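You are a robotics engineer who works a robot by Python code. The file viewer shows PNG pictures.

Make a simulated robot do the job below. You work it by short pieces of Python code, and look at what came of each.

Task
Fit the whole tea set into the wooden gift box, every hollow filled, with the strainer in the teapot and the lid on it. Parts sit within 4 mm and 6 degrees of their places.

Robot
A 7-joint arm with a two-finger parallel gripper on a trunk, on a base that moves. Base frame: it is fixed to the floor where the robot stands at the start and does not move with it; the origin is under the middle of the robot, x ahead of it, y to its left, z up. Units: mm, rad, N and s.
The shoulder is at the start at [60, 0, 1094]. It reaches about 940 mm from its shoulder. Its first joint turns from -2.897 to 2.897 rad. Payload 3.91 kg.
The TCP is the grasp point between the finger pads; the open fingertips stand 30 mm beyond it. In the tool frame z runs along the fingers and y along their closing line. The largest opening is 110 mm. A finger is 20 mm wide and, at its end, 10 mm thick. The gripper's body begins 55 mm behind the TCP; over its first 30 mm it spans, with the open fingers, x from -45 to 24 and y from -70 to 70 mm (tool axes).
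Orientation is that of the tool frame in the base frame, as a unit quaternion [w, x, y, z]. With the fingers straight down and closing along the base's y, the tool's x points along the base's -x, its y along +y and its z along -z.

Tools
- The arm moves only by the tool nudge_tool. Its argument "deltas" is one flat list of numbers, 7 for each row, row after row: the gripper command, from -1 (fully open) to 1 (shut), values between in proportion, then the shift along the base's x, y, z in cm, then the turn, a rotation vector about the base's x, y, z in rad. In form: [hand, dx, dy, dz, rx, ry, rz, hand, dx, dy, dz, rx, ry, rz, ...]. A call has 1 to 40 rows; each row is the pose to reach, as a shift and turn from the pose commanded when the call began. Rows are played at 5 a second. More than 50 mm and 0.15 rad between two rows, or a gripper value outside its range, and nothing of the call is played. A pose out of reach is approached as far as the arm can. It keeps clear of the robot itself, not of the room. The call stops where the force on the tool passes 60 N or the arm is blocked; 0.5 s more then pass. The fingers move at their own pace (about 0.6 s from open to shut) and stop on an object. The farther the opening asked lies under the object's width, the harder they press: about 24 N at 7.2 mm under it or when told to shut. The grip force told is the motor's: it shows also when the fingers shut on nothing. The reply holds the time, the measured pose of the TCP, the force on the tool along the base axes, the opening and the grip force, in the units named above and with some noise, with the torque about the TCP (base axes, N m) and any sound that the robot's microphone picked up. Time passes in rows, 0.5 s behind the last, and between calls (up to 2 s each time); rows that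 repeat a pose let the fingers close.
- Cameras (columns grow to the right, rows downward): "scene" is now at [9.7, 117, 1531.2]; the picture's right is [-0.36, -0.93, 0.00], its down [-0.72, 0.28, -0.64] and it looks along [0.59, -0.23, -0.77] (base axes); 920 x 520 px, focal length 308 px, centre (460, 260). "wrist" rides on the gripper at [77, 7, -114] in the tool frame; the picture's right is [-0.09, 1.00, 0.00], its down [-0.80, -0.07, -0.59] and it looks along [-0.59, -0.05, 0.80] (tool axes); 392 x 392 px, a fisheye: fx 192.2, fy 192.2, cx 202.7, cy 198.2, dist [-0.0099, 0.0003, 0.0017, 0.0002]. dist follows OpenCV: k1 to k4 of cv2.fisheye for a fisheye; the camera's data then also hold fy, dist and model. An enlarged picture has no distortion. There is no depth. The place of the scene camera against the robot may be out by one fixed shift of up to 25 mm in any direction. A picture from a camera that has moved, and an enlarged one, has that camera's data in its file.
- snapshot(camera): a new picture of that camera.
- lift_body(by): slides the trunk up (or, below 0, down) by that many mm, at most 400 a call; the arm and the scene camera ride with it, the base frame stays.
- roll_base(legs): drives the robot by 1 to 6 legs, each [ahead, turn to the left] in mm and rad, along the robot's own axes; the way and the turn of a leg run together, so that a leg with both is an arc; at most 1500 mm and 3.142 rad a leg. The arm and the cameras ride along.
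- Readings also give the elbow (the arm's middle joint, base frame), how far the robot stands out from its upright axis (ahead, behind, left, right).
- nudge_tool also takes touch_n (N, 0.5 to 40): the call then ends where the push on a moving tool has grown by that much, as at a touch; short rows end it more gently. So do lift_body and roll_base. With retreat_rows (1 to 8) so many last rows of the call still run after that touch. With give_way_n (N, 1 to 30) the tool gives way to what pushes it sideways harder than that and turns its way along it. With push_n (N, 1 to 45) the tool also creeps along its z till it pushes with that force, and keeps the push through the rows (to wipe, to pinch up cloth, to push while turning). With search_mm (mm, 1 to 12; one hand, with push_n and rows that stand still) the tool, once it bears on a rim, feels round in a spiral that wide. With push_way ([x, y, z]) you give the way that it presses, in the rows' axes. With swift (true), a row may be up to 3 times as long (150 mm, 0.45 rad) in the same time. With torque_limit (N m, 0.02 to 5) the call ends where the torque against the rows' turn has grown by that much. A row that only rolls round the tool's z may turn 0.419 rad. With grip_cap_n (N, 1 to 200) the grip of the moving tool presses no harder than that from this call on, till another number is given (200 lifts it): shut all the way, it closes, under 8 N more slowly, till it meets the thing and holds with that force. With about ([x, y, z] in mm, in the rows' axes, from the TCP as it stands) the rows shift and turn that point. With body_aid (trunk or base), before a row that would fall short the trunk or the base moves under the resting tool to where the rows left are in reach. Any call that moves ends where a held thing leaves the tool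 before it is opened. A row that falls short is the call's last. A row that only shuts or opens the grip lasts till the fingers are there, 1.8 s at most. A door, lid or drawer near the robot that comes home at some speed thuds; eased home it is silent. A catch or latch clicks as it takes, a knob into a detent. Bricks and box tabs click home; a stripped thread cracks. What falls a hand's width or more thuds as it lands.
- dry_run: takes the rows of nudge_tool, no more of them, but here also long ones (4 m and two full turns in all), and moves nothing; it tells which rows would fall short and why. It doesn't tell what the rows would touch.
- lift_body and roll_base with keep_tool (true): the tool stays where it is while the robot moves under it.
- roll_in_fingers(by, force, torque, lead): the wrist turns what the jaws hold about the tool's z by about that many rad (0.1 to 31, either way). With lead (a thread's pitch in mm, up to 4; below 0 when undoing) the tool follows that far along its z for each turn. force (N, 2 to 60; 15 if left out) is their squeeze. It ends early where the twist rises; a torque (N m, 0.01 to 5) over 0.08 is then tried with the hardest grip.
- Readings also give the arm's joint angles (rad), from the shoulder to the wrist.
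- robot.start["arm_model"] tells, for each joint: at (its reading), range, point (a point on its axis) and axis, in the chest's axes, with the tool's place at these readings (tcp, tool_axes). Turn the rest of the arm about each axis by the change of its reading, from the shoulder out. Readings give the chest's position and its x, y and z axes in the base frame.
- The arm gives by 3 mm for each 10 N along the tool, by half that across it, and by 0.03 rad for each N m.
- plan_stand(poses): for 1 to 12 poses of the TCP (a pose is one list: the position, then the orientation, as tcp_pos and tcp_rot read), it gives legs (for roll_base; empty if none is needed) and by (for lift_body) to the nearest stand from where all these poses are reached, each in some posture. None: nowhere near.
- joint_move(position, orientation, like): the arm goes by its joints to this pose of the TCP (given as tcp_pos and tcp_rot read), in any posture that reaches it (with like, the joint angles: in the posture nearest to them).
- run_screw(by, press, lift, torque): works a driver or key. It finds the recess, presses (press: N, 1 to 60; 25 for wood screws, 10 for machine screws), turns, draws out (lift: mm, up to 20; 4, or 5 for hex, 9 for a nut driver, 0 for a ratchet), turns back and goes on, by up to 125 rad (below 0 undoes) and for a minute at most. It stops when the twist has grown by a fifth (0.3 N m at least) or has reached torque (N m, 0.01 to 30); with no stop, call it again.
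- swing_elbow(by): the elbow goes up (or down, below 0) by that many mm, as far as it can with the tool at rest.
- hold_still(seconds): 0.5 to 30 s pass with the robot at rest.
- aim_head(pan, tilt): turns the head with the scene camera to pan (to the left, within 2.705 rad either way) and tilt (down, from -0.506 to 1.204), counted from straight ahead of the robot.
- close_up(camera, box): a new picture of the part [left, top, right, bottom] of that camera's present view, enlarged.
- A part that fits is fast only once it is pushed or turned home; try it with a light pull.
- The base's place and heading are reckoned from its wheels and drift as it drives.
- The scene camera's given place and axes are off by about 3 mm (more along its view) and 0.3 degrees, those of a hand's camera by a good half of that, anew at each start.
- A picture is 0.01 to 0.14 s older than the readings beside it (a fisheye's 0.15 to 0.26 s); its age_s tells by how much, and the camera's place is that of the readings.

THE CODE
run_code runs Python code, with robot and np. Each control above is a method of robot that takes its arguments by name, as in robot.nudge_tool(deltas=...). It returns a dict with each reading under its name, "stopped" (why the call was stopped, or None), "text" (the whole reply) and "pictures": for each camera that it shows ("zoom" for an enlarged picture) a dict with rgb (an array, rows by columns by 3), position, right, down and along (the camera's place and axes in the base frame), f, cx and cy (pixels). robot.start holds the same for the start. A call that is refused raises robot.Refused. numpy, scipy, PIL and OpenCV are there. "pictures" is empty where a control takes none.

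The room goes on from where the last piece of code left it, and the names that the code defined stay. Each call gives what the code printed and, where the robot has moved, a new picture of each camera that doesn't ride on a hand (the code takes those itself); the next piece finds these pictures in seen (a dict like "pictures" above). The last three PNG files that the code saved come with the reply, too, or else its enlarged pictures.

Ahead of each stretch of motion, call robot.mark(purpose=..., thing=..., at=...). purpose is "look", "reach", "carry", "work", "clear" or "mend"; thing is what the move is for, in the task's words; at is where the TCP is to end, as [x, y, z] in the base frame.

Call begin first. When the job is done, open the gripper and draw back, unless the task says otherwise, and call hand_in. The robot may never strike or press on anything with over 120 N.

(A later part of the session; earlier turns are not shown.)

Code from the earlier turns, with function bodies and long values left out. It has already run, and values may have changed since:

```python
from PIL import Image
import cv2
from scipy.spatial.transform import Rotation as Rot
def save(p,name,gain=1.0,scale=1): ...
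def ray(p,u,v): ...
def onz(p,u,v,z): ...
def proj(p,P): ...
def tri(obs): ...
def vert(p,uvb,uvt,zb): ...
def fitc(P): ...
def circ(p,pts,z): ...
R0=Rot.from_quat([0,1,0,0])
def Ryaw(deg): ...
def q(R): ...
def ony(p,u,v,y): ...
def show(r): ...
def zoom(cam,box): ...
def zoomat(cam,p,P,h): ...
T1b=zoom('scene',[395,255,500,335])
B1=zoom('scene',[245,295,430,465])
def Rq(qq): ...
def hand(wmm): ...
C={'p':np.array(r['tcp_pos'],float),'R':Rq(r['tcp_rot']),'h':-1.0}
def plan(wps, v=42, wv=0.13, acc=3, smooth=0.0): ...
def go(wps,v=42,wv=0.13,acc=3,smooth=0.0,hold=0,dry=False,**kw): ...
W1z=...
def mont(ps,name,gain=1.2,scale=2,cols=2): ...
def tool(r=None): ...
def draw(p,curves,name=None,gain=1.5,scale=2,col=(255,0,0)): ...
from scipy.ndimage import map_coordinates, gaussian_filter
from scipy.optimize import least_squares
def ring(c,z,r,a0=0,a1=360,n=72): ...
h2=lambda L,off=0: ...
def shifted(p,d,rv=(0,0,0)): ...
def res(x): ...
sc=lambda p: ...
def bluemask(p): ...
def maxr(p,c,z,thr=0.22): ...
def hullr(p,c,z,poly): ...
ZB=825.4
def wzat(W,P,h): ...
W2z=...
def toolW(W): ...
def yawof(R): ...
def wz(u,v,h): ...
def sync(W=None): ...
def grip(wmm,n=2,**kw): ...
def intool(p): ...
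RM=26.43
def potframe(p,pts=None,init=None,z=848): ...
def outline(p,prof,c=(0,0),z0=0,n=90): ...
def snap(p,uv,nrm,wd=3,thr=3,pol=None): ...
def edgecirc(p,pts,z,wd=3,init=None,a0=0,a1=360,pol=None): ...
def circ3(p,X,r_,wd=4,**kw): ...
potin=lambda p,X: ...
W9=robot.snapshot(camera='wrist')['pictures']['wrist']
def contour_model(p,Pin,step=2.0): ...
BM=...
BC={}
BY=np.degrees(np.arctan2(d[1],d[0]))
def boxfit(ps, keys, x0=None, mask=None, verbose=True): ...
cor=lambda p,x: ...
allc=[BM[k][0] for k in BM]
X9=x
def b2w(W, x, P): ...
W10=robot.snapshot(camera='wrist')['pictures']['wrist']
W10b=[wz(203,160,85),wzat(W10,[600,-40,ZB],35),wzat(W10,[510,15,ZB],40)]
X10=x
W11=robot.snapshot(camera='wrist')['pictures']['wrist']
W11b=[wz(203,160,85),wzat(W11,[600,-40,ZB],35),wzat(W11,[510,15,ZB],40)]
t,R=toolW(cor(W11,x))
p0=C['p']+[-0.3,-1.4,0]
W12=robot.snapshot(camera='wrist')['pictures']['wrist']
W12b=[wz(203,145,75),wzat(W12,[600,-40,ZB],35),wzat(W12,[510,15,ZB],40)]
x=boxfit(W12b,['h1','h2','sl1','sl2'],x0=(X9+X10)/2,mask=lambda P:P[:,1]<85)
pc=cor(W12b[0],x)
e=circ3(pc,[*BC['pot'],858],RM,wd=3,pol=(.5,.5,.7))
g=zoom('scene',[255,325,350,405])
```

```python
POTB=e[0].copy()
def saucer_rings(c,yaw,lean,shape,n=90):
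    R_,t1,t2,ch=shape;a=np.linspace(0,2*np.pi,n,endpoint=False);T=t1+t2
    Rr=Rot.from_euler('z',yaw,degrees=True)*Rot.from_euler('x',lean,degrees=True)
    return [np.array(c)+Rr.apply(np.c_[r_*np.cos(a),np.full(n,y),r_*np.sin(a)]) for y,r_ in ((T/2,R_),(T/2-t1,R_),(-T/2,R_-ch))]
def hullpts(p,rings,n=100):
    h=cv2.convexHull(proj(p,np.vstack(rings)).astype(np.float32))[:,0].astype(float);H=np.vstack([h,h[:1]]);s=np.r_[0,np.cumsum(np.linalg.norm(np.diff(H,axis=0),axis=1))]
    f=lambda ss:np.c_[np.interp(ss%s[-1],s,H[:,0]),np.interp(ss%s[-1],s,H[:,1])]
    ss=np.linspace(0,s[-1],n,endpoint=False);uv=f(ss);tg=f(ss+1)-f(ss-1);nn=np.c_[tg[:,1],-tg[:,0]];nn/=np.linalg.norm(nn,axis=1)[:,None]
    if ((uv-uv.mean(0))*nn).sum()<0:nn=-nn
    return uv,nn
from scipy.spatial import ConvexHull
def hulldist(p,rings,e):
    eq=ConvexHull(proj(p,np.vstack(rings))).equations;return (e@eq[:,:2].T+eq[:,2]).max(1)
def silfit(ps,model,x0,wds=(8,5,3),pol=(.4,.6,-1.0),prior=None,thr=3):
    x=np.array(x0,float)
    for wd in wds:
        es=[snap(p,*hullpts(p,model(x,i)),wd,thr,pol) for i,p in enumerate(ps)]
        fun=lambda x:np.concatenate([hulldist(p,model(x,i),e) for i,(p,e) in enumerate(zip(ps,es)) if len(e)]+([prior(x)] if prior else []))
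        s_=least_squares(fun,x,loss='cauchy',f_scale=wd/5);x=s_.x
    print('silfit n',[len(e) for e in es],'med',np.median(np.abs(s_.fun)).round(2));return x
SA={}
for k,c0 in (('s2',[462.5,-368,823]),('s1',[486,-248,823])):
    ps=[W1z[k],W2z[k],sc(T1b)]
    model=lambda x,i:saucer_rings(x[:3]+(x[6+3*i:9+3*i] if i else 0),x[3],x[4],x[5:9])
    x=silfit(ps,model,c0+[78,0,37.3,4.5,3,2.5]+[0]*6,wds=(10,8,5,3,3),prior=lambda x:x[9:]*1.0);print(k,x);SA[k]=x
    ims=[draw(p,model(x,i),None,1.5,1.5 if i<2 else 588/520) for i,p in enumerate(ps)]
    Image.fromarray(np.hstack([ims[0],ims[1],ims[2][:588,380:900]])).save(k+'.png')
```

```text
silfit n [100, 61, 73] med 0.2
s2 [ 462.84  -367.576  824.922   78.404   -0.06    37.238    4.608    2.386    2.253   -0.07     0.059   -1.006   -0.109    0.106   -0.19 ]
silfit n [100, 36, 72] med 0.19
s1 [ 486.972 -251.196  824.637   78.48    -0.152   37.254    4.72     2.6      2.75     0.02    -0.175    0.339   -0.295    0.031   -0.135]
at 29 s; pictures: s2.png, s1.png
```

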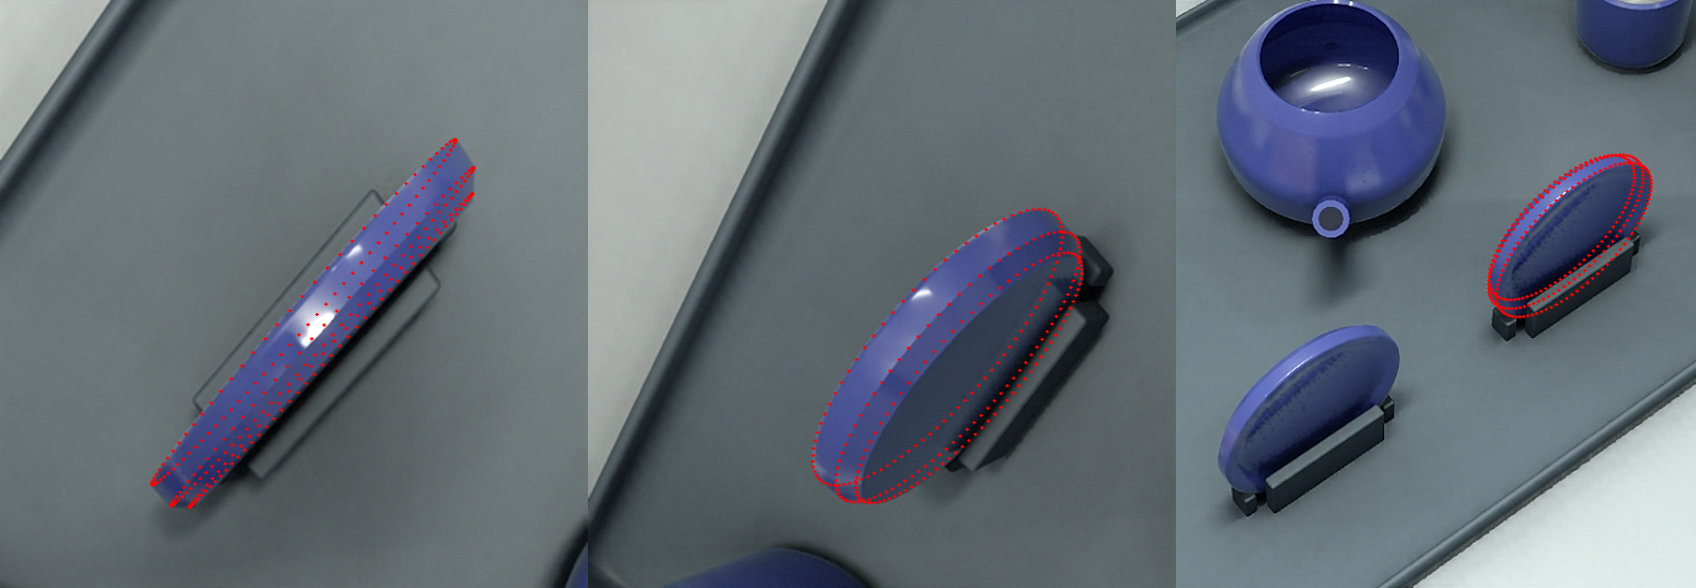

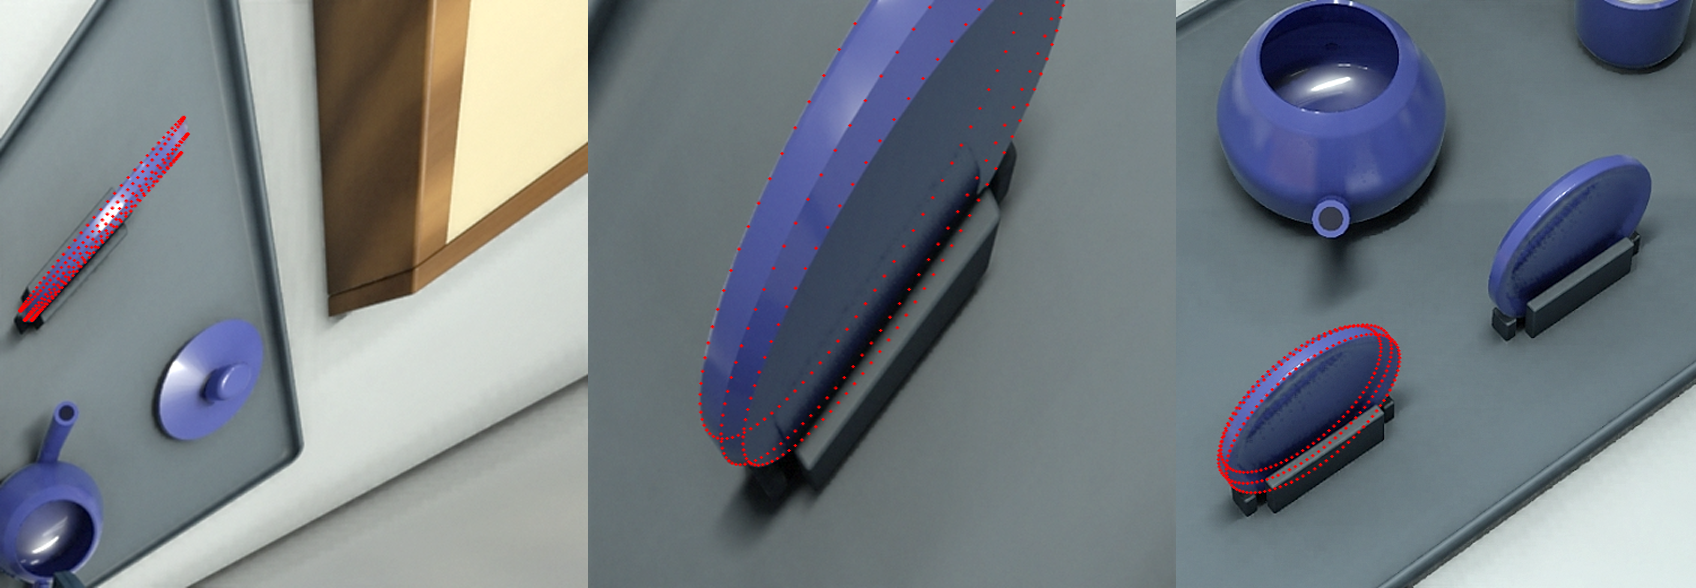

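```python
SH=[37.25,4.65,2.45,2.4]
robot.mark(purpose='reach',thing='saucer',at=[487,-251.2,863])
wps=[([487,-251.2,908],Ryaw(78.4),hand(30)),([487,-251.2,863],None,hand(28),18)]
r=go(wps,v=42,smooth=0.5,acc=2)
def Rz(d):return Rot.from_euler('z',d,degrees=True)
def saucer_in(x0=(0,0,-38.3,0,0),name='a.png'):
    ps=[intool(wz(203,160,50))]
    model=lambda x,i:saucer_rings(x[:3],x[3],x[4],SH)
    x=silfit(ps,model,x0,wds=(10,7,4,3,2),prior=lambda x:np.array([(x[2]-x0[2])*.3,(x[4]-x0[4])*.7]));print('saucer in tool',x)
    draw(ps[0],model(x,0),name,1.5,2.5);return x
xs=saucer_in()
g=zoom('scene',[415,270,480,335]);save(g,'b.png',2,1)
```

```text
{'stopped': None, 'clock': 31.8, 'tcp_pos': [486.2, -252.3, 862.5], 'tcp_rot': [0.001, -0.631, 0.776, 0.001], 'contact_force': [0.0, 0.0, -0.2], 'ft_torque': [0.0, -0.03, 0.01], 'gripper_width': 27.3, 'gripper_force': 0.0, 'joint angles': [0.49, 0.613, 0.564, 2.41, -1.023, 0.363, -0.887]}
  > joints allow a turn about the tool's z of: [6.109, -2.443]
   err [-0.8 -1.1 -0.5] [ 0.161 -0.016 -0.168] 13 rows
silfit n [52] med 0.18
saucer in tool [  2.534  -1.095 -38.143  -0.227  -0.816]
at 32 s; pictures: scene, a.png, b.png
```

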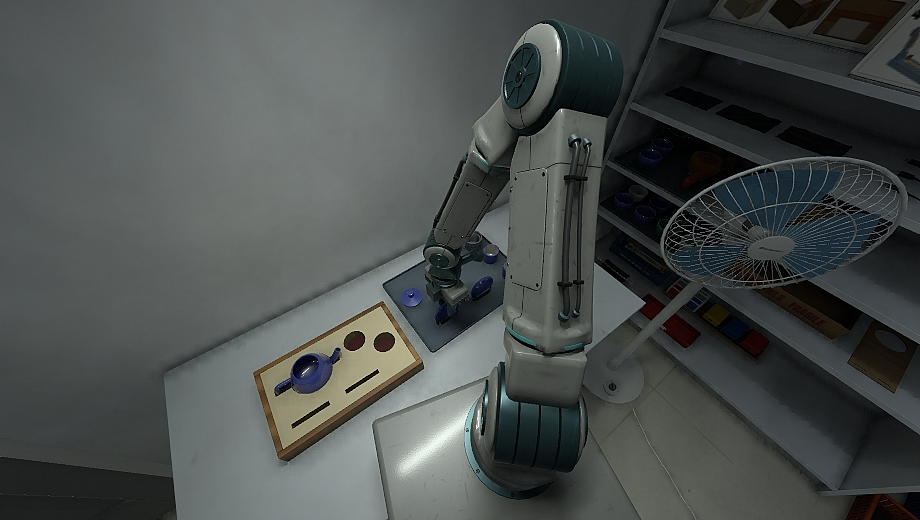

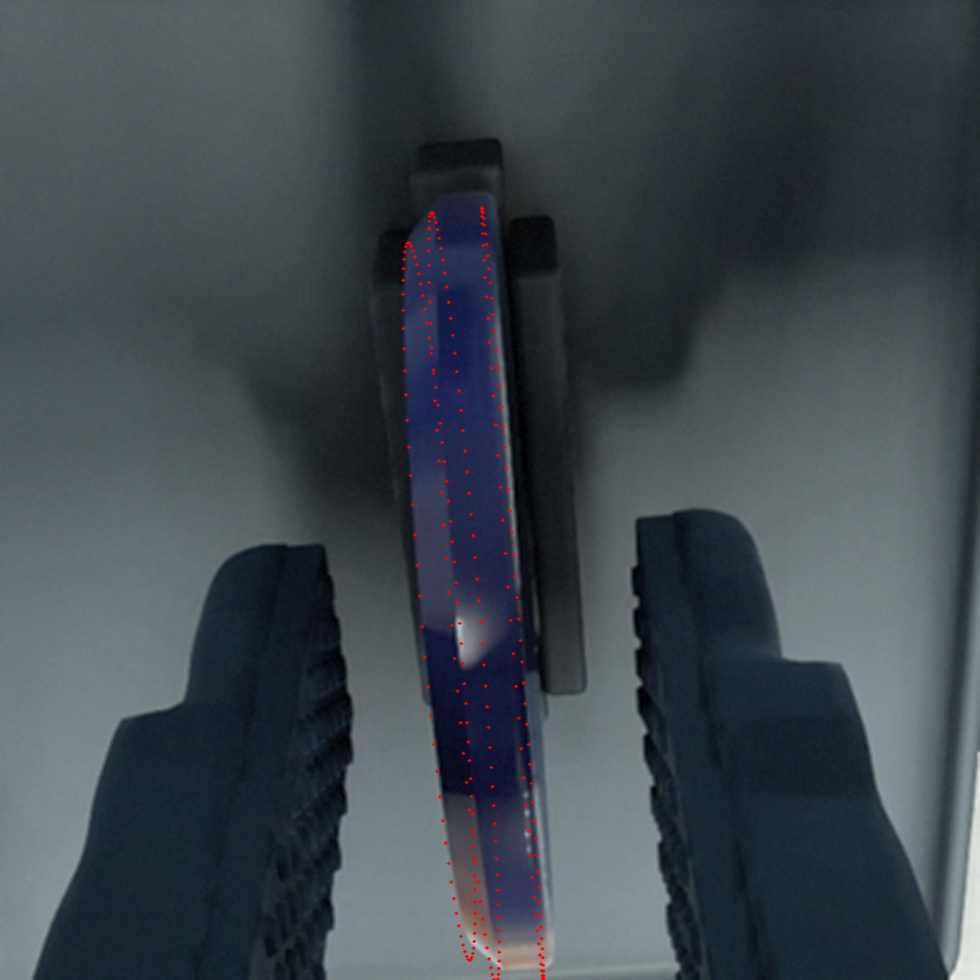

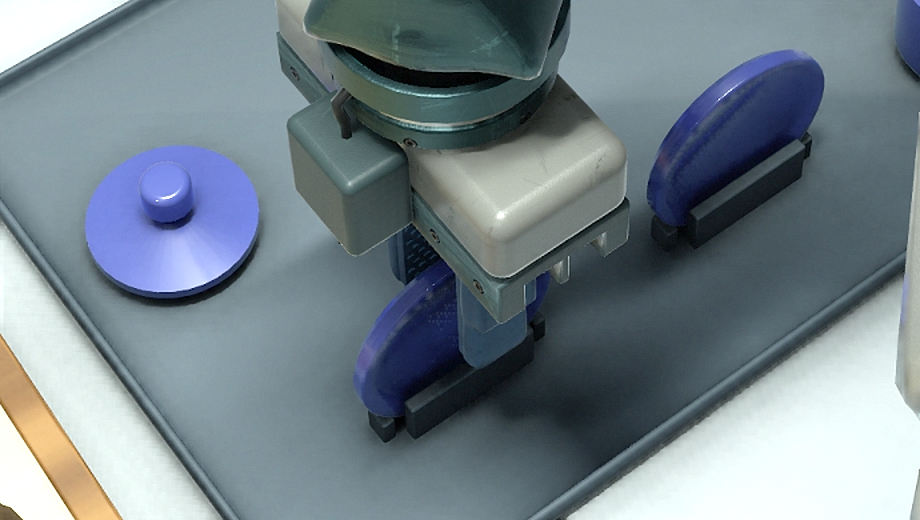

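```python
OFF=np.array([2.8,4.4,-2.0])
tgt=C['p']+Rz(78.4).apply([0.9,-0.4,0])
r=go([(tgt,None,hand(14),1.0),(None,None,1.0)],acc=1,hold=2)
assert 4<r['gripper_width']<10
s1=np.r_[BC['sl1'],ZB]+OFF
robot.mark(purpose='carry',thing='saucer',at=list(s1+[0,0,45.5]))
wps=[(tgt+[0,0,25],None,None,14),(tgt+[0,3,56],None,None,25),(s1+[-1,-5,96],Ryaw(76.8),None),(s1+[0,0,85],None,None,15)]
r=go(wps,v=40,smooth=0.5,acc=2)
def boxview(keys,mask=None,views=None,name='a.png',x0=None):
    W=robot.snapshot(camera='wrist')['pictures']['wrist']
    ps=[wz(203,150,75)]+[wzat(W,np.r_[P,ZB]+OFF,h) for P,h in views]
    x=boxfit(ps,keys,x0=np.r_[-OFF,0] if x0 is None else x0,mask=mask,verbose=False);x=boxfit(ps,keys,x0=x,mask=mask)
    t,R=toolW(cor(W,x));print('tool in box frame',t,'yaw',yawof(R).round(2),'z axis',R.apply([0,0,1]))
    Image.fromarray(np.hstack([draw(cor(p,x),allc,None,1.5,1.3) for p in ps])).save(name)
    return W,ps,x,t,R
W13,ps13,x13,t,R=boxview(['sl1','sl2','h1'],mask=lambda P:P[:,1]<100,views=[(BC['sl2']+[5,20],35),(BC['sl1'],40)])
Hs=intool(wz(203,160,55))
draw(Hs,saucer_rings([0,0,-38.2],0,0,[37.25,5.3,2.6,2.4]),'b.png',1.5,2.5);
```

```text
{'stopped': None, 'clock': 33.4, 'tcp_pos': [486.8, -250.3, 863.0], 'tcp_rot': [0.0, -0.631, 0.776, 0.001], 'contact_force': [-0.4, -2.5, -0.2], 'ft_torque': [-0.04, -0.01, 0.0], 'gripper_width': 7.3, 'gripper_force': 24.0, 'joint angles': [0.482, 0.611, 0.559, 2.412, -1.028, 0.361, -0.876]}
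  > mean force: [0.26, -1.08, 0.55]
  > joints allow a turn about the tool's z of: [6.109, -2.443]
   err [-0.773  0.099  0.   ] [ 0.089  0.072 -0.168] 5 rows
{'stopped': None, 'clock': 36.7, 'tcp_pos': [535.4, 115.4, 906.1], 'tcp_rot': [0.002, -0.621, 0.784, -0.002], 'contact_force': [1.5, -0.1, -0.5], 'ft_torque': [0.0, 0.01, 0.02], 'gripper_width': 7.3, 'gripper_force': 23.9, 'joint angles': [-0.435, 0.635, 0.749, 2.19, -0.794, 0.606, -0.068]}
  > joints allow a turn about the tool's z of: [4.712, -3.316]
   err [ 0.206  0.209 -2.3  ] [-0.037 -0.322 -0.035] 15 rows
boxfit [-1.124 -3.959  4.322] 0.0 n 102 med px 0.1
tool in box frame [533.442 109.765 913.131] yaw 76.75 z axis [ 0.004  0.    -1.   ]
at 37 s; pictures: scene, a.png, b.png
```

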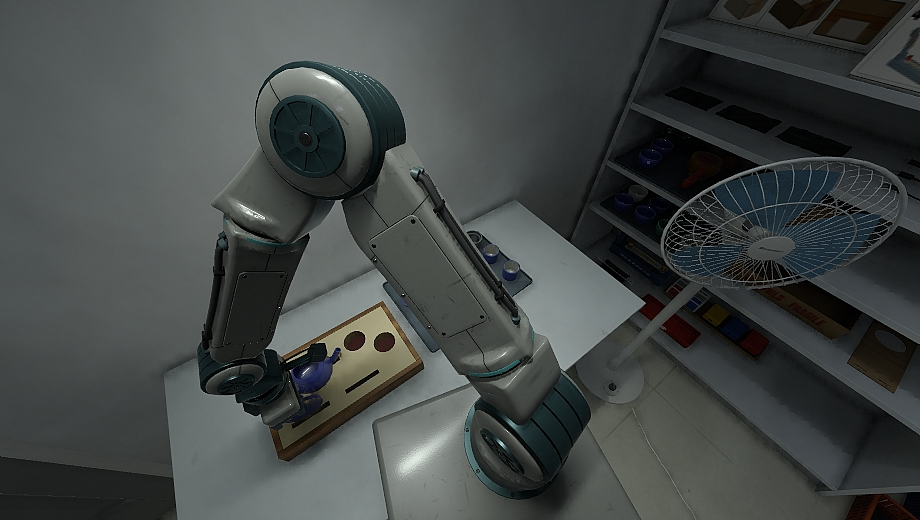

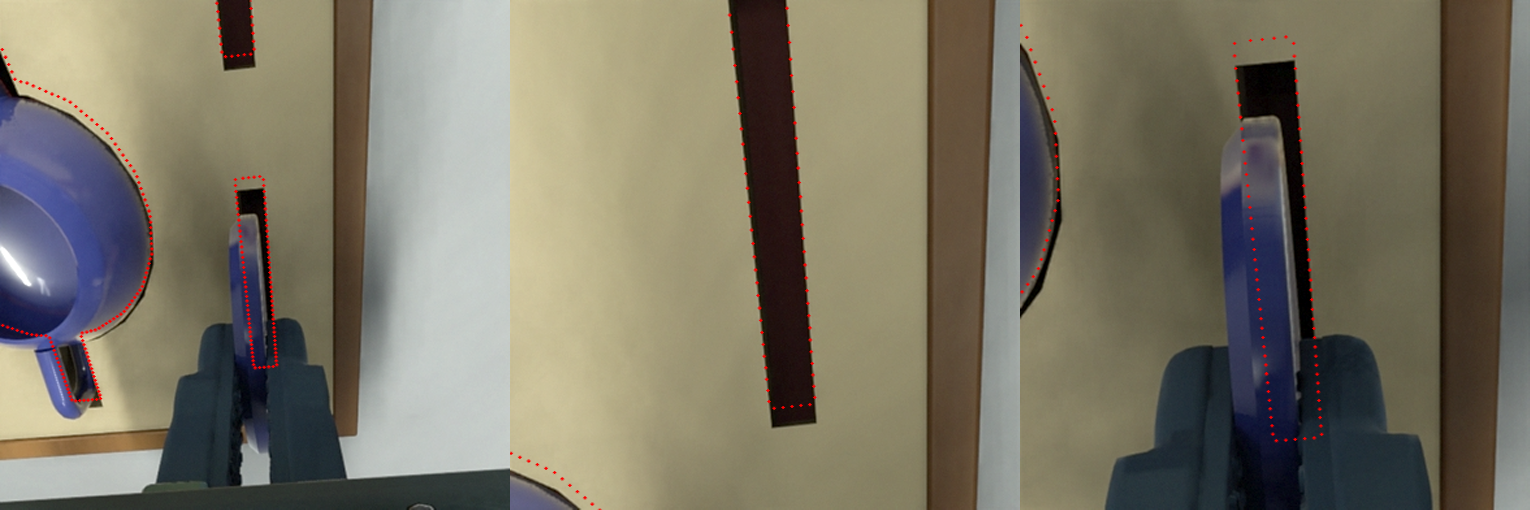

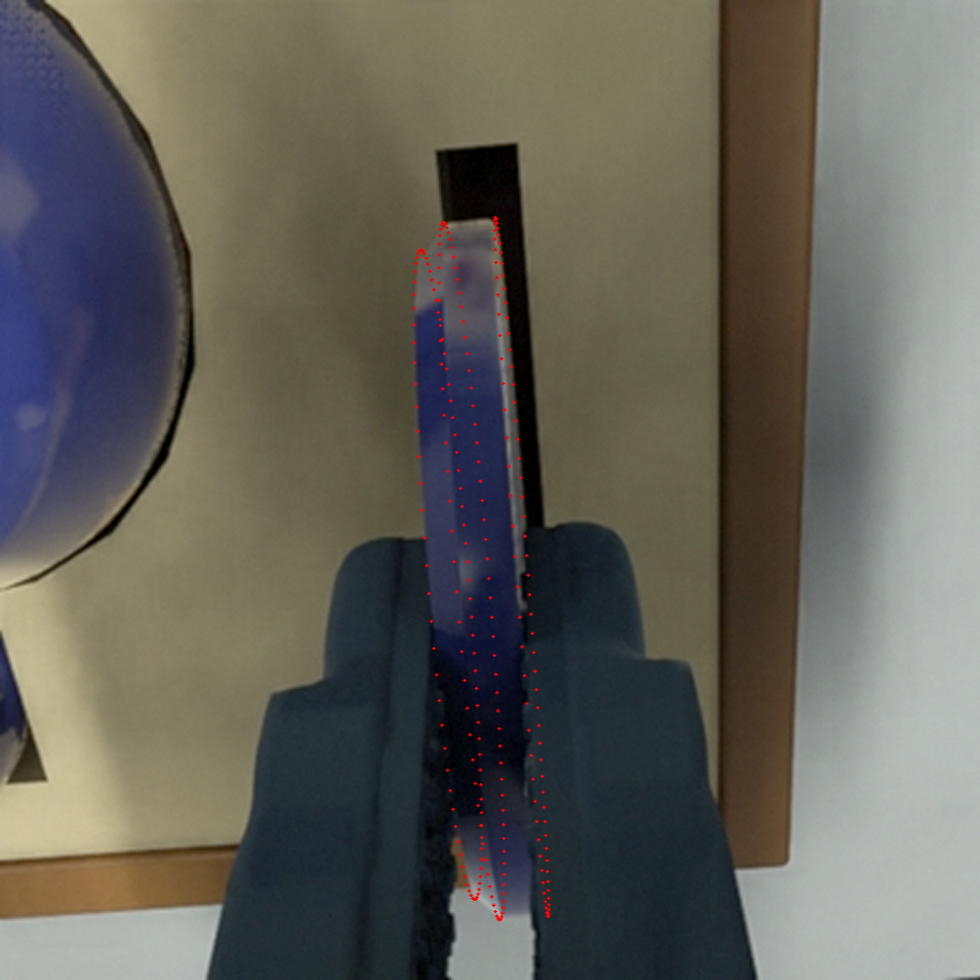

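```python
# add the insert's outer edge to the model
p=sc(B1);cn=[onz(p,u,v,ZB) for u,v in [(221,242),(593,34),(700,201),(293,472)]];cen=np.mean(cn,0);PP=[];NN=[]
for i in range(4):
    a,b=cn[i],cn[(i+1)%4];L=np.linalg.norm(b-a);P=a+np.outer(np.arange(6,L-6,5)/L,b-a);n=np.array([-(b-a)[1],(b-a)[0],0])/L;n*=np.sign((cen-a)@n)
    uv=proj(p,P);tg=uv[-1]-uv[0];nn=np.array([tg[1],-tg[0]])/np.linalg.norm(tg);nn*=np.sign((proj(p,P[0]+n)[0]-uv[0])@nn)
    e=snap(p,uv,[nn]*len(uv),3,pol=(0,1,0));Q=np.array([onz(p,u,v,ZB) for u,v in e]);co=np.polyfit((Q-a)@(b-a)/L,(Q-a)@n,1)
    PP.append(P+np.outer(np.polyval(co,(P-a)@(b-a)/L),n));NN.append(np.tile(n,(len(P),1)))
BM['edge']=(np.vstack(PP),np.vstack(NN));allc=[BM[k][0] for k in BM]
def coarse(ps,keys,x0,rng=7):
    P=np.vstack([BM[k][0] for k in keys]);N=np.vstack([BM[k][1] for k in keys]);ims=[gaussian_filter(p['rgb'][...,1].astype(float),1.0) for p in ps];best=(-1e9,None)
    for dz in np.arange(-4,4.1,1.33):
      for dx in np.arange(-rng,rng+.1,1.0):
        for dy in np.arange(-rng,rng+.1,1.0):
            x=np.array(x0)+[dx,dy,dz,0];s=0
            for p,im in zip(ps,ims):
                a=proj(p,P+N*.9-x[:3]);b=proj(p,P-N*.9-x[:3]);ok=(a.min(1)>1)&(a.max(1)<391)&(b.min(1)>1)&(b.max(1)<391);a=a[ok].astype(int);b=b[ok].astype(int)
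                s+=np.clip(im[a[:,1],a[:,0]]-im[b[:,1],b[:,0]],0,60).sum()
            if s>best[0]:best=(s,x)
    return best[1]
def boxview(keys,mask=None,views=None,name='a.png'):
    W=robot.snapshot(camera='wrist')['pictures']['wrist']
    ps=[wz(203,150,75)]+[wzat(W,np.r_[P,ZB]+OFF,h) for P,h in views]
    x=boxfit(ps,keys,x0=coarse(ps,keys,np.r_[-OFF,0]),mask=mask)
    t,R=toolW(cor(W,x));print('tool in box frame',t,'yaw',yawof(R).round(2),'z axis',R.apply([0,0,1]))
    ims=[draw(cor(p,x),allc,None,1.5,1.5) for p in ps]
    while len(ims)%2: ims.append(0*ims[0])
    Image.fromarray(np.vstack([np.hstack(ims[i:i+2]) for i in range(0,len(ims),2)])).save(name)
    return W,ps,x,t,R
W13,ps13,x13,t,R=boxview(['sl1','sl2','h1','h2','edge'],views=[(BC['sl2']+[5,20],40),(BC['sl1'],40),(BC['h1'],20)])
held=lambda t,R,X:t+(R*R0.inv()).apply(X)
for dz in(-38.6,-76):print(Rz(-BY).apply(held(t,R,[0.2,0,dz])-np.r_[BC['sl1'],ZB]))
```

```text
boxfit [-1.869 -7.453  3.431] -0.0 n 364 med px 0.2
tool in box frame [532.701 106.27  912.241] yaw 76.75 z axis [ 0.004  0.    -1.   ]
[-4.087 -1.497 48.241]
[-4.047 -1.649 10.841]
at 37 s; pictures: a.png
```

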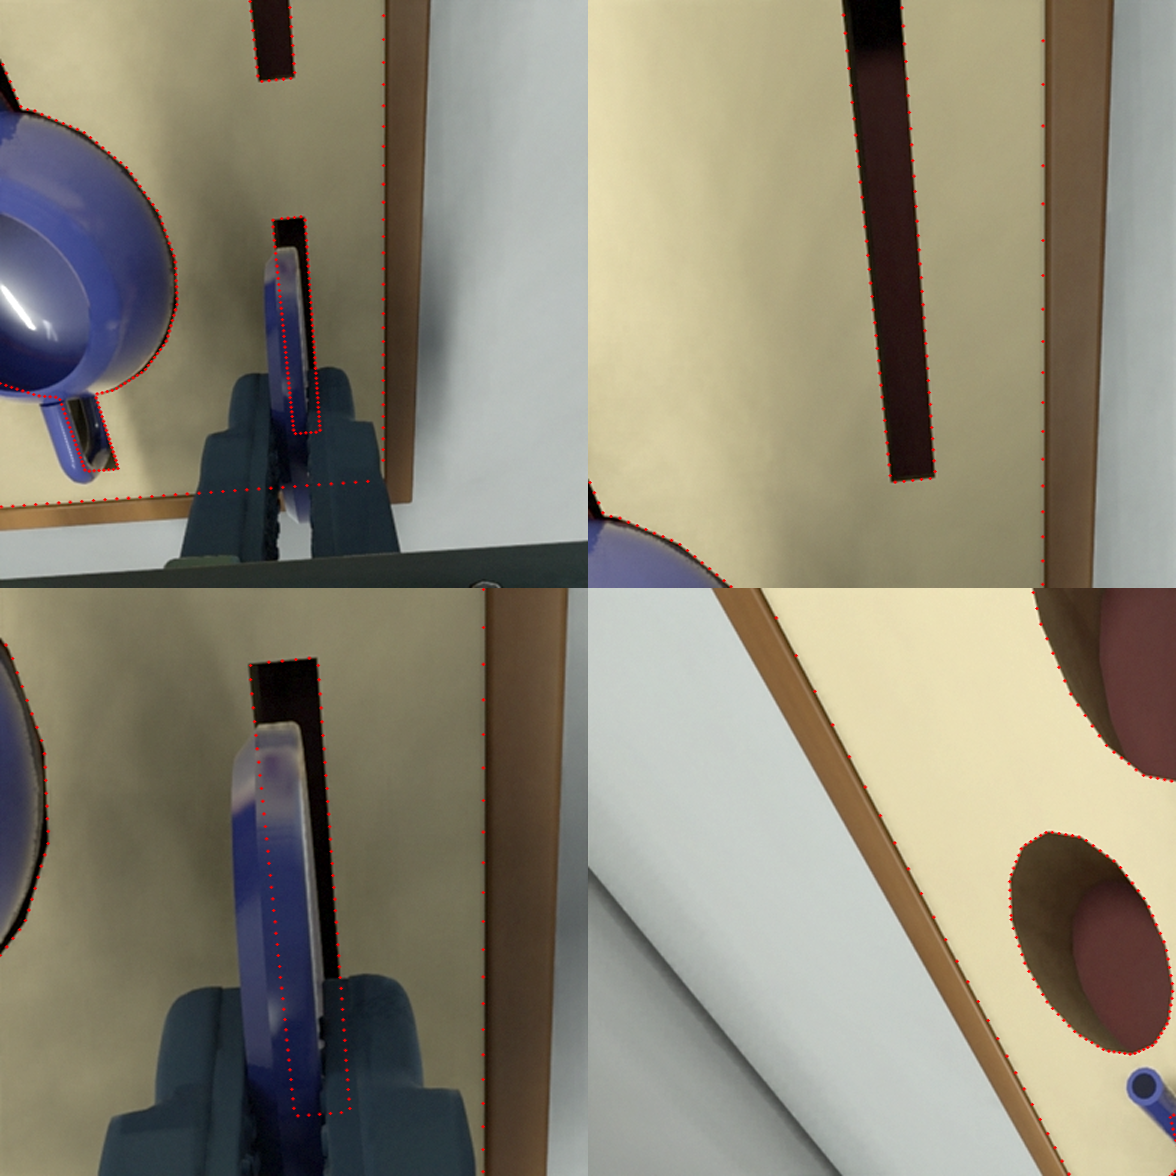

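```python
p0=C['p']+Rz(BY).apply([4.0,1.6,0])
r=go([(p0+[0,0,-7.5],None,None)],v=5,acc=1.5)
W14,ps14,x14,t,R=boxview(['sl1','sl2','h1','h2'],views=[(BC['sl2']+[5,20],40),(BC['sl1'],40),(BC['h1'],20)])
for dz in(-38.6,-76):print(Rz(-BY).apply(held(t,R,[0.2,0,dz])-np.r_[BC['sl1'],ZB]))
```

```text
{'stopped': None, 'clock': 37.8, 'tcp_pos': [535.2, 120.5, 900.0], 'tcp_rot': [0.002, -0.621, 0.784, -0.002], 'contact_force': [-0.7, -0.3, -0.6], 'ft_torque': [0.0, -0.02, -0.03], 'gripper_width': 7.3, 'gripper_force': 24.4, 'joint angles': [-0.464, 0.653, 0.728, 2.183, -0.812, 0.595, -0.042]}
  > joints allow a turn about the tool's z of: [4.712, -3.316]
   err [ 0.642  1.048 -0.9  ] [-0.037 -0.322 -0.035] 4 rows
boxfit [-1.211 -4.768  1.338] 0.03 n 232 med px 0.19
tool in box frame [532.382 115.191 902.09 ] yaw 76.8 z axis [ 0.004 -0.001 -1.   ]
[ 4.492  0.868 38.091]
[4.503 0.714 0.691]
at 38 s; pictures: scene, a.png
```

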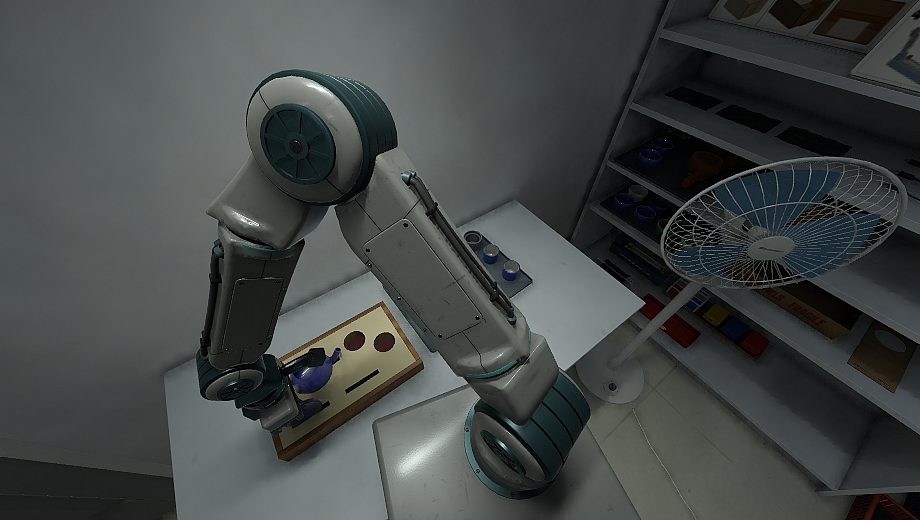

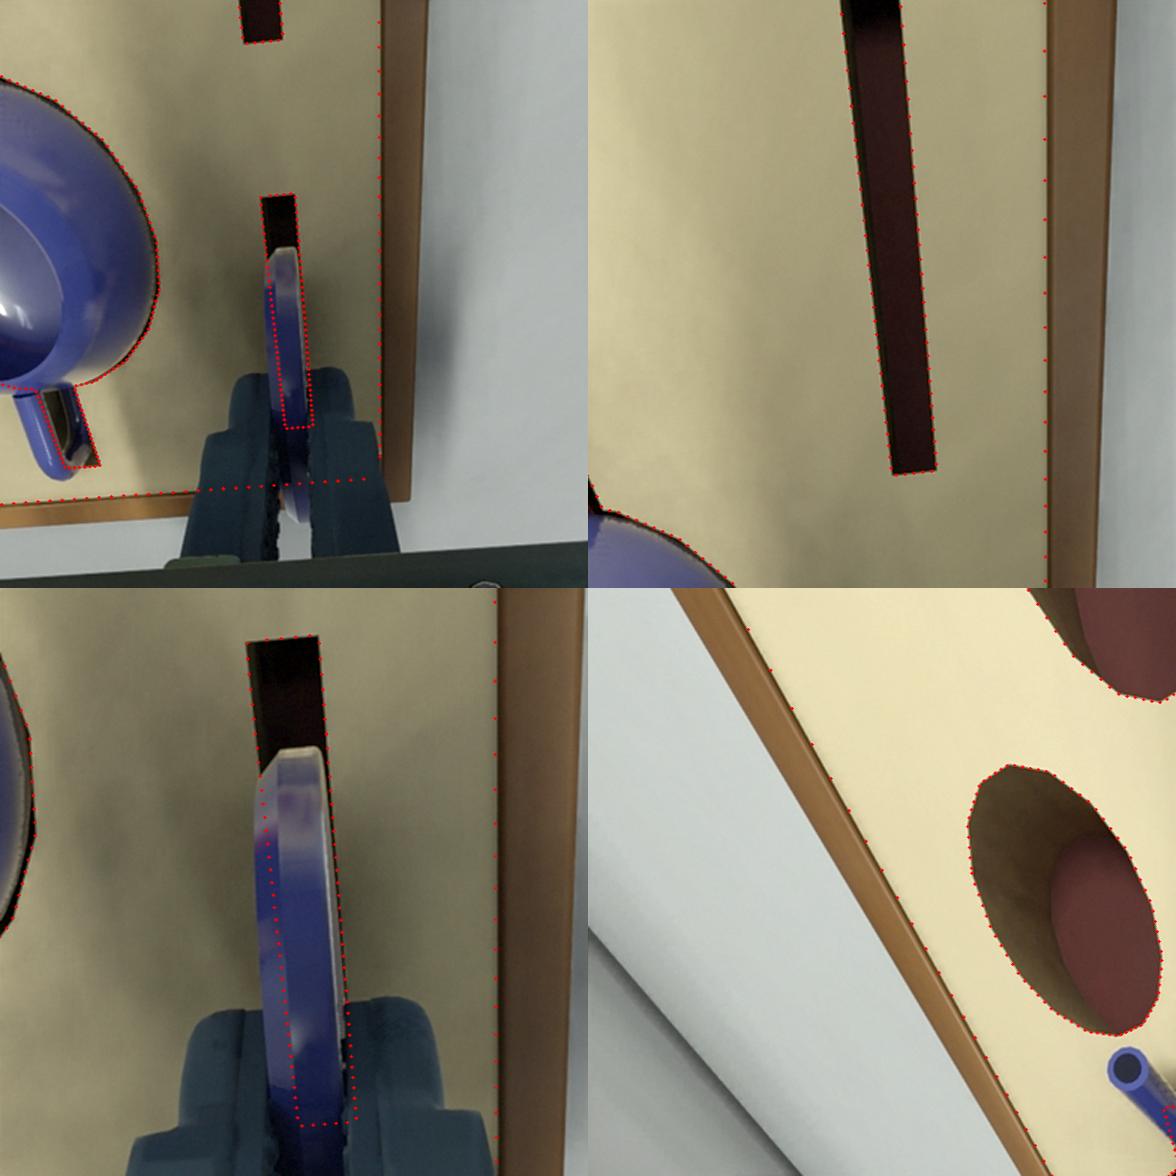

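```python
p0=C['p']+Rz(BY).apply([-4.6,-0.85,0])
r=go([(p0+[0,0,0.3],None,None,3),(p0+[0,0,-4],None,None,2.5),(p0+[0,0,-26],None,None,5),(p0+[0,0,-34],None,None,2)],acc=1,touch_n=4)
W15,ps15,x15,t,R=boxview(['sl1','sl2','h1','h2'],views=[(BC['sl2']+[5,20],40),(BC['sl1']+[-4,-15],45),(BC['h1'],20)])
for dz in(-38.6,-76):print(Rz(-BY).apply(held(t,R,[0.2,0,dz])-np.r_[BC['sl1'],ZB]))
g=zoom('scene',[265,375,345,445]);save(g,'b.png',1.5,1)
```

```text
{'stopped': "stopped in row 13: the force on the tool changed by as much as was asked; the commanded pose now lies on the row's line, as far along as the tool got", 'clock': 40.9, 'tcp_pos': [534.3, 115.3, 871.0], 'tcp_rot': [0.002, -0.621, 0.784, -0.002], 'contact_force': [-1.2, -0.5, 1.3], 'ft_torque': [-0.01, -0.02, -0.02], 'gripper_width': 7.3, 'gripper_force': 23.8, 'joint angles': [-0.518, 0.702, 0.644, 2.192, -0.888, 0.527, 0.016]}
  > joints allow a turn about the tool's z of: [4.887, -3.316]
  > stopped in row 13: the force on the tool changed by as much as was asked; the commanded pose now lies on the row's line, as far along as the tool got
   err [-0.026  0.521  4.1  ] [-0.037 -0.322 -0.035] 13 rows
boxfit [-2.05  -5.191  0.958] 0.08 n 208 med px 0.11
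tool in box frame [532.499 110.136 872.352] yaw 76.76 z axis [ 0.005  0.001 -1.   ]
[-0.332 -0.433  8.352]
[ -0.254  -0.608 -29.047]
at 41 s; pictures: scene, a.png, b.png
```

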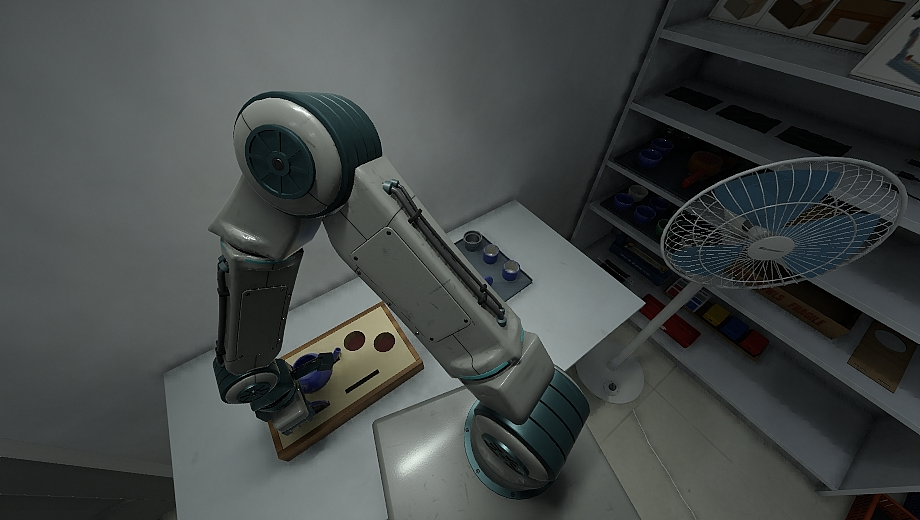

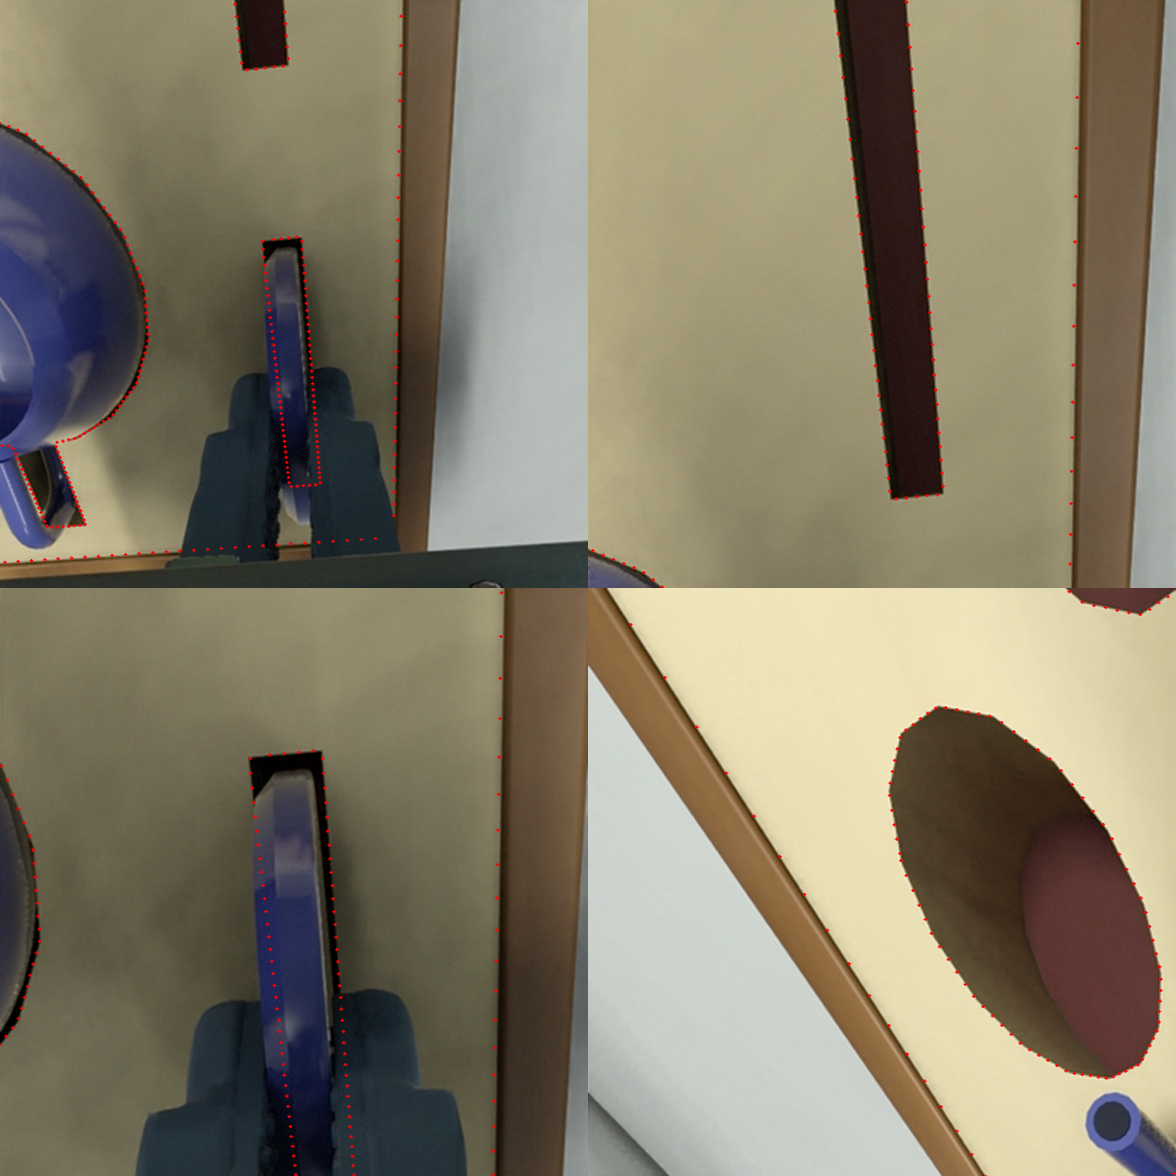

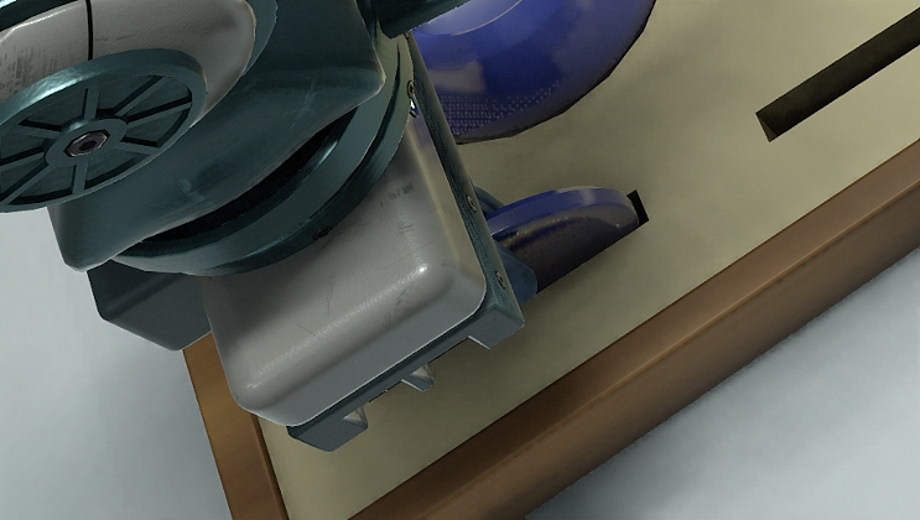

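```python
C['p']=np.array([534.35,114.9,870.7]);C['R']=Ryaw(76.8);p0=C['p'].copy()
robot.mark(purpose='clear',thing='saucer',at=list(p0+[0,0,42]))
r=grip(28,1)
robot.mark(purpose='reach',thing='saucer',at=[463.2,-366.8,863])
wps=[(p0+[0,0,42],None,None,25),([515,-130,912],None,None),([463.2,-366.8,906],Ryaw(78.4),None),([463.2,-366.8,863],None,None,15)]
r=go(wps,v=42,smooth=0.5,acc=2)
SH=[37.25,5.3,2.6,2.4]
Hs=intool(wz(203,160,55))
draw(Hs,saucer_rings([0,0,-38.4],0,0,SH),'a.png',1.8,2.5);
```

```text
{'stopped': None, 'clock': 41.4, 'tcp_pos': [534.3, 115.5, 870.8], 'tcp_rot': [0.002, -0.621, 0.784, -0.002], 'contact_force': [0.5, -0.1, 0.7], 'ft_torque': [-0.03, -0.01, -0.02], 'gripper_width': 28.2, 'gripper_force': 0.0, 'joint angles': [-0.518, 0.703, 0.644, 2.192, -0.888, 0.527, 0.016]}
  > mean force: [0.04, -0.24, 0.37]
  > joints allow a turn about the tool's z of: [4.887, -3.316]
{'stopped': None, 'clock': 45.7, 'tcp_pos': [461.6, -367.4, 861.9], 'tcp_rot': [-0.001, -0.632, 0.775, 0.003], 'contact_force': [-0.1, 0.5, 0.0], 'ft_torque': [0.02, -0.01, -0.01], 'gripper_width': 28.2, 'gripper_force': 0.0, 'joint angles': [0.813, 0.695, 0.616, 2.255, -0.937, 0.476, -1.3]}
  > joints allow a turn about the tool's z of: [6.283, -1.92]
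   err [-1.6 -0.6 -1.1] [ 0.194  0.306 -0.007] 19 rows
at 46 s; pictures: scene, a.png
```

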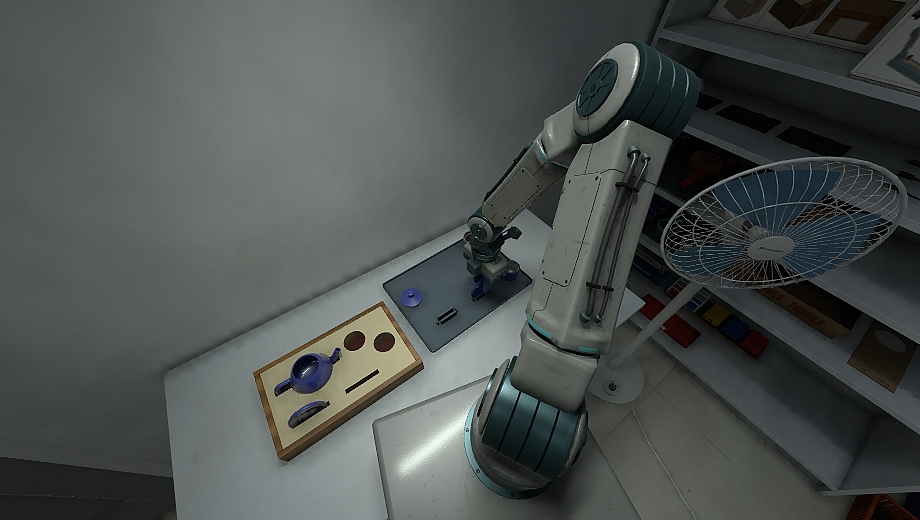

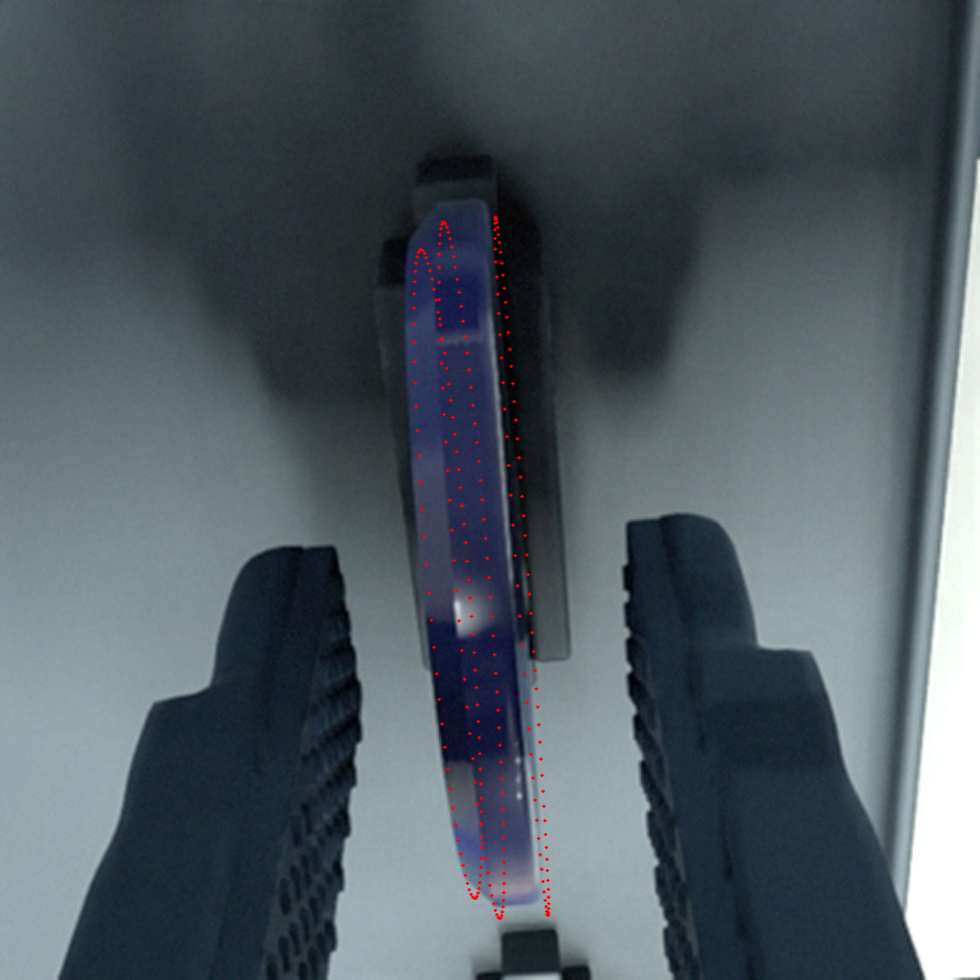

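```python
Wc=robot.snapshot(camera='wrist')['pictures']['wrist']
Wcz={'cA':wzat(Wc,[520.6,-485,825],40),'cB':wzat(Wc,[440,-473,825],42),'str':wzat(Wc,[598,-492,825],30)}
tgt=C['p']+Rz(78.4).apply([-1.6,-0.7,0])
r=go([(tgt,None,hand(14),1.8),(None,None,1.0)],acc=1,hold=1)
assert 4<r['gripper_width']<10 and r['gripper_force']>20
OFF=np.array([2.2,4.8,-1.5])
s2=np.r_[BC['sl2'],ZB]+OFF
robot.mark(purpose='carry',thing='saucer',at=list(s2+[0,0,47]))
wps=[(tgt+[0,0,25],None,None,14),(tgt+[0,3,56],None,None,25),(s2+[-3,-15,94],Ryaw(76.8),None),(s2+[0,0,87],None,None,12),(s2+[0,0,80],None,None,4)]
r=go(wps,v=40,smooth=0.5,acc=2)
W16,ps16,x16,t,R=boxview(['sl2','h1','h2','pot'],views=[(BC['sl2'],40),(BC['h1'],30),(BC['h2'],35)])
for dz in(-38.6,-76):print(Rz(-BY).apply(held(t,R,[0.2,0,dz])-np.r_[BC['sl2'],ZB]))
Hs=intool(wz(203,160,55))
draw(Hs,saucer_rings([0,0,-38.4],0,0,SH),'b.png',1.5,2.5);
```

```text
{'stopped': None, 'clock': 47.0, 'tcp_pos': [463.7, -368.6, 861.9], 'tcp_rot': [0.0, -0.632, 0.775, 0.0], 'contact_force': [-1.1, 0.3, 0.0], 'ft_torque': [0.02, 0.03, 0.02], 'gripper_width': 7.2, 'gripper_force': 24.4, 'joint angles': [0.833, 0.703, 0.637, 2.25, -0.965, 0.489, -1.279]}
  > mean force: [-0.56, 0.25, 0.04]
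  > joints allow a turn about the tool's z of: [6.283, -1.92]
   err [ 0.136 -0.092 -1.1  ] [ 0.     0.    -0.007] 4 rows
{'stopped': None, 'clock': 50.8, 'tcp_pos': [507.3, 6.5, 904.1], 'tcp_rot': [0.001, -0.62, 0.784, 0.0], 'contact_force': [0.6, 0.2, -1.2], 'ft_torque': [-0.04, -0.01, 0.03], 'gripper_width': 7.2, 'gripper_force': 23.7, 'joint angles': [-0.175, 0.522, 0.724, 2.417, -0.841, 0.457, -0.225]}
  > joints allow a turn about the tool's z of: [5.236, -3.142]
   err [-1.172  1.266  0.2  ] [ 0.071 -0.09  -0.125] 18 rows
boxfit [-0.991 -3.221  3.926] -0.1 n 409 med px 0.2
tool in box frame [506.13    1.476 908.016] yaw 76.68 z axis [ 0.002  0.002 -1.   ]
[ 1.27   0.315 44.016]
[1.356 0.255 6.616]
at 51 s; pictures: scene, a.png, b.png
```

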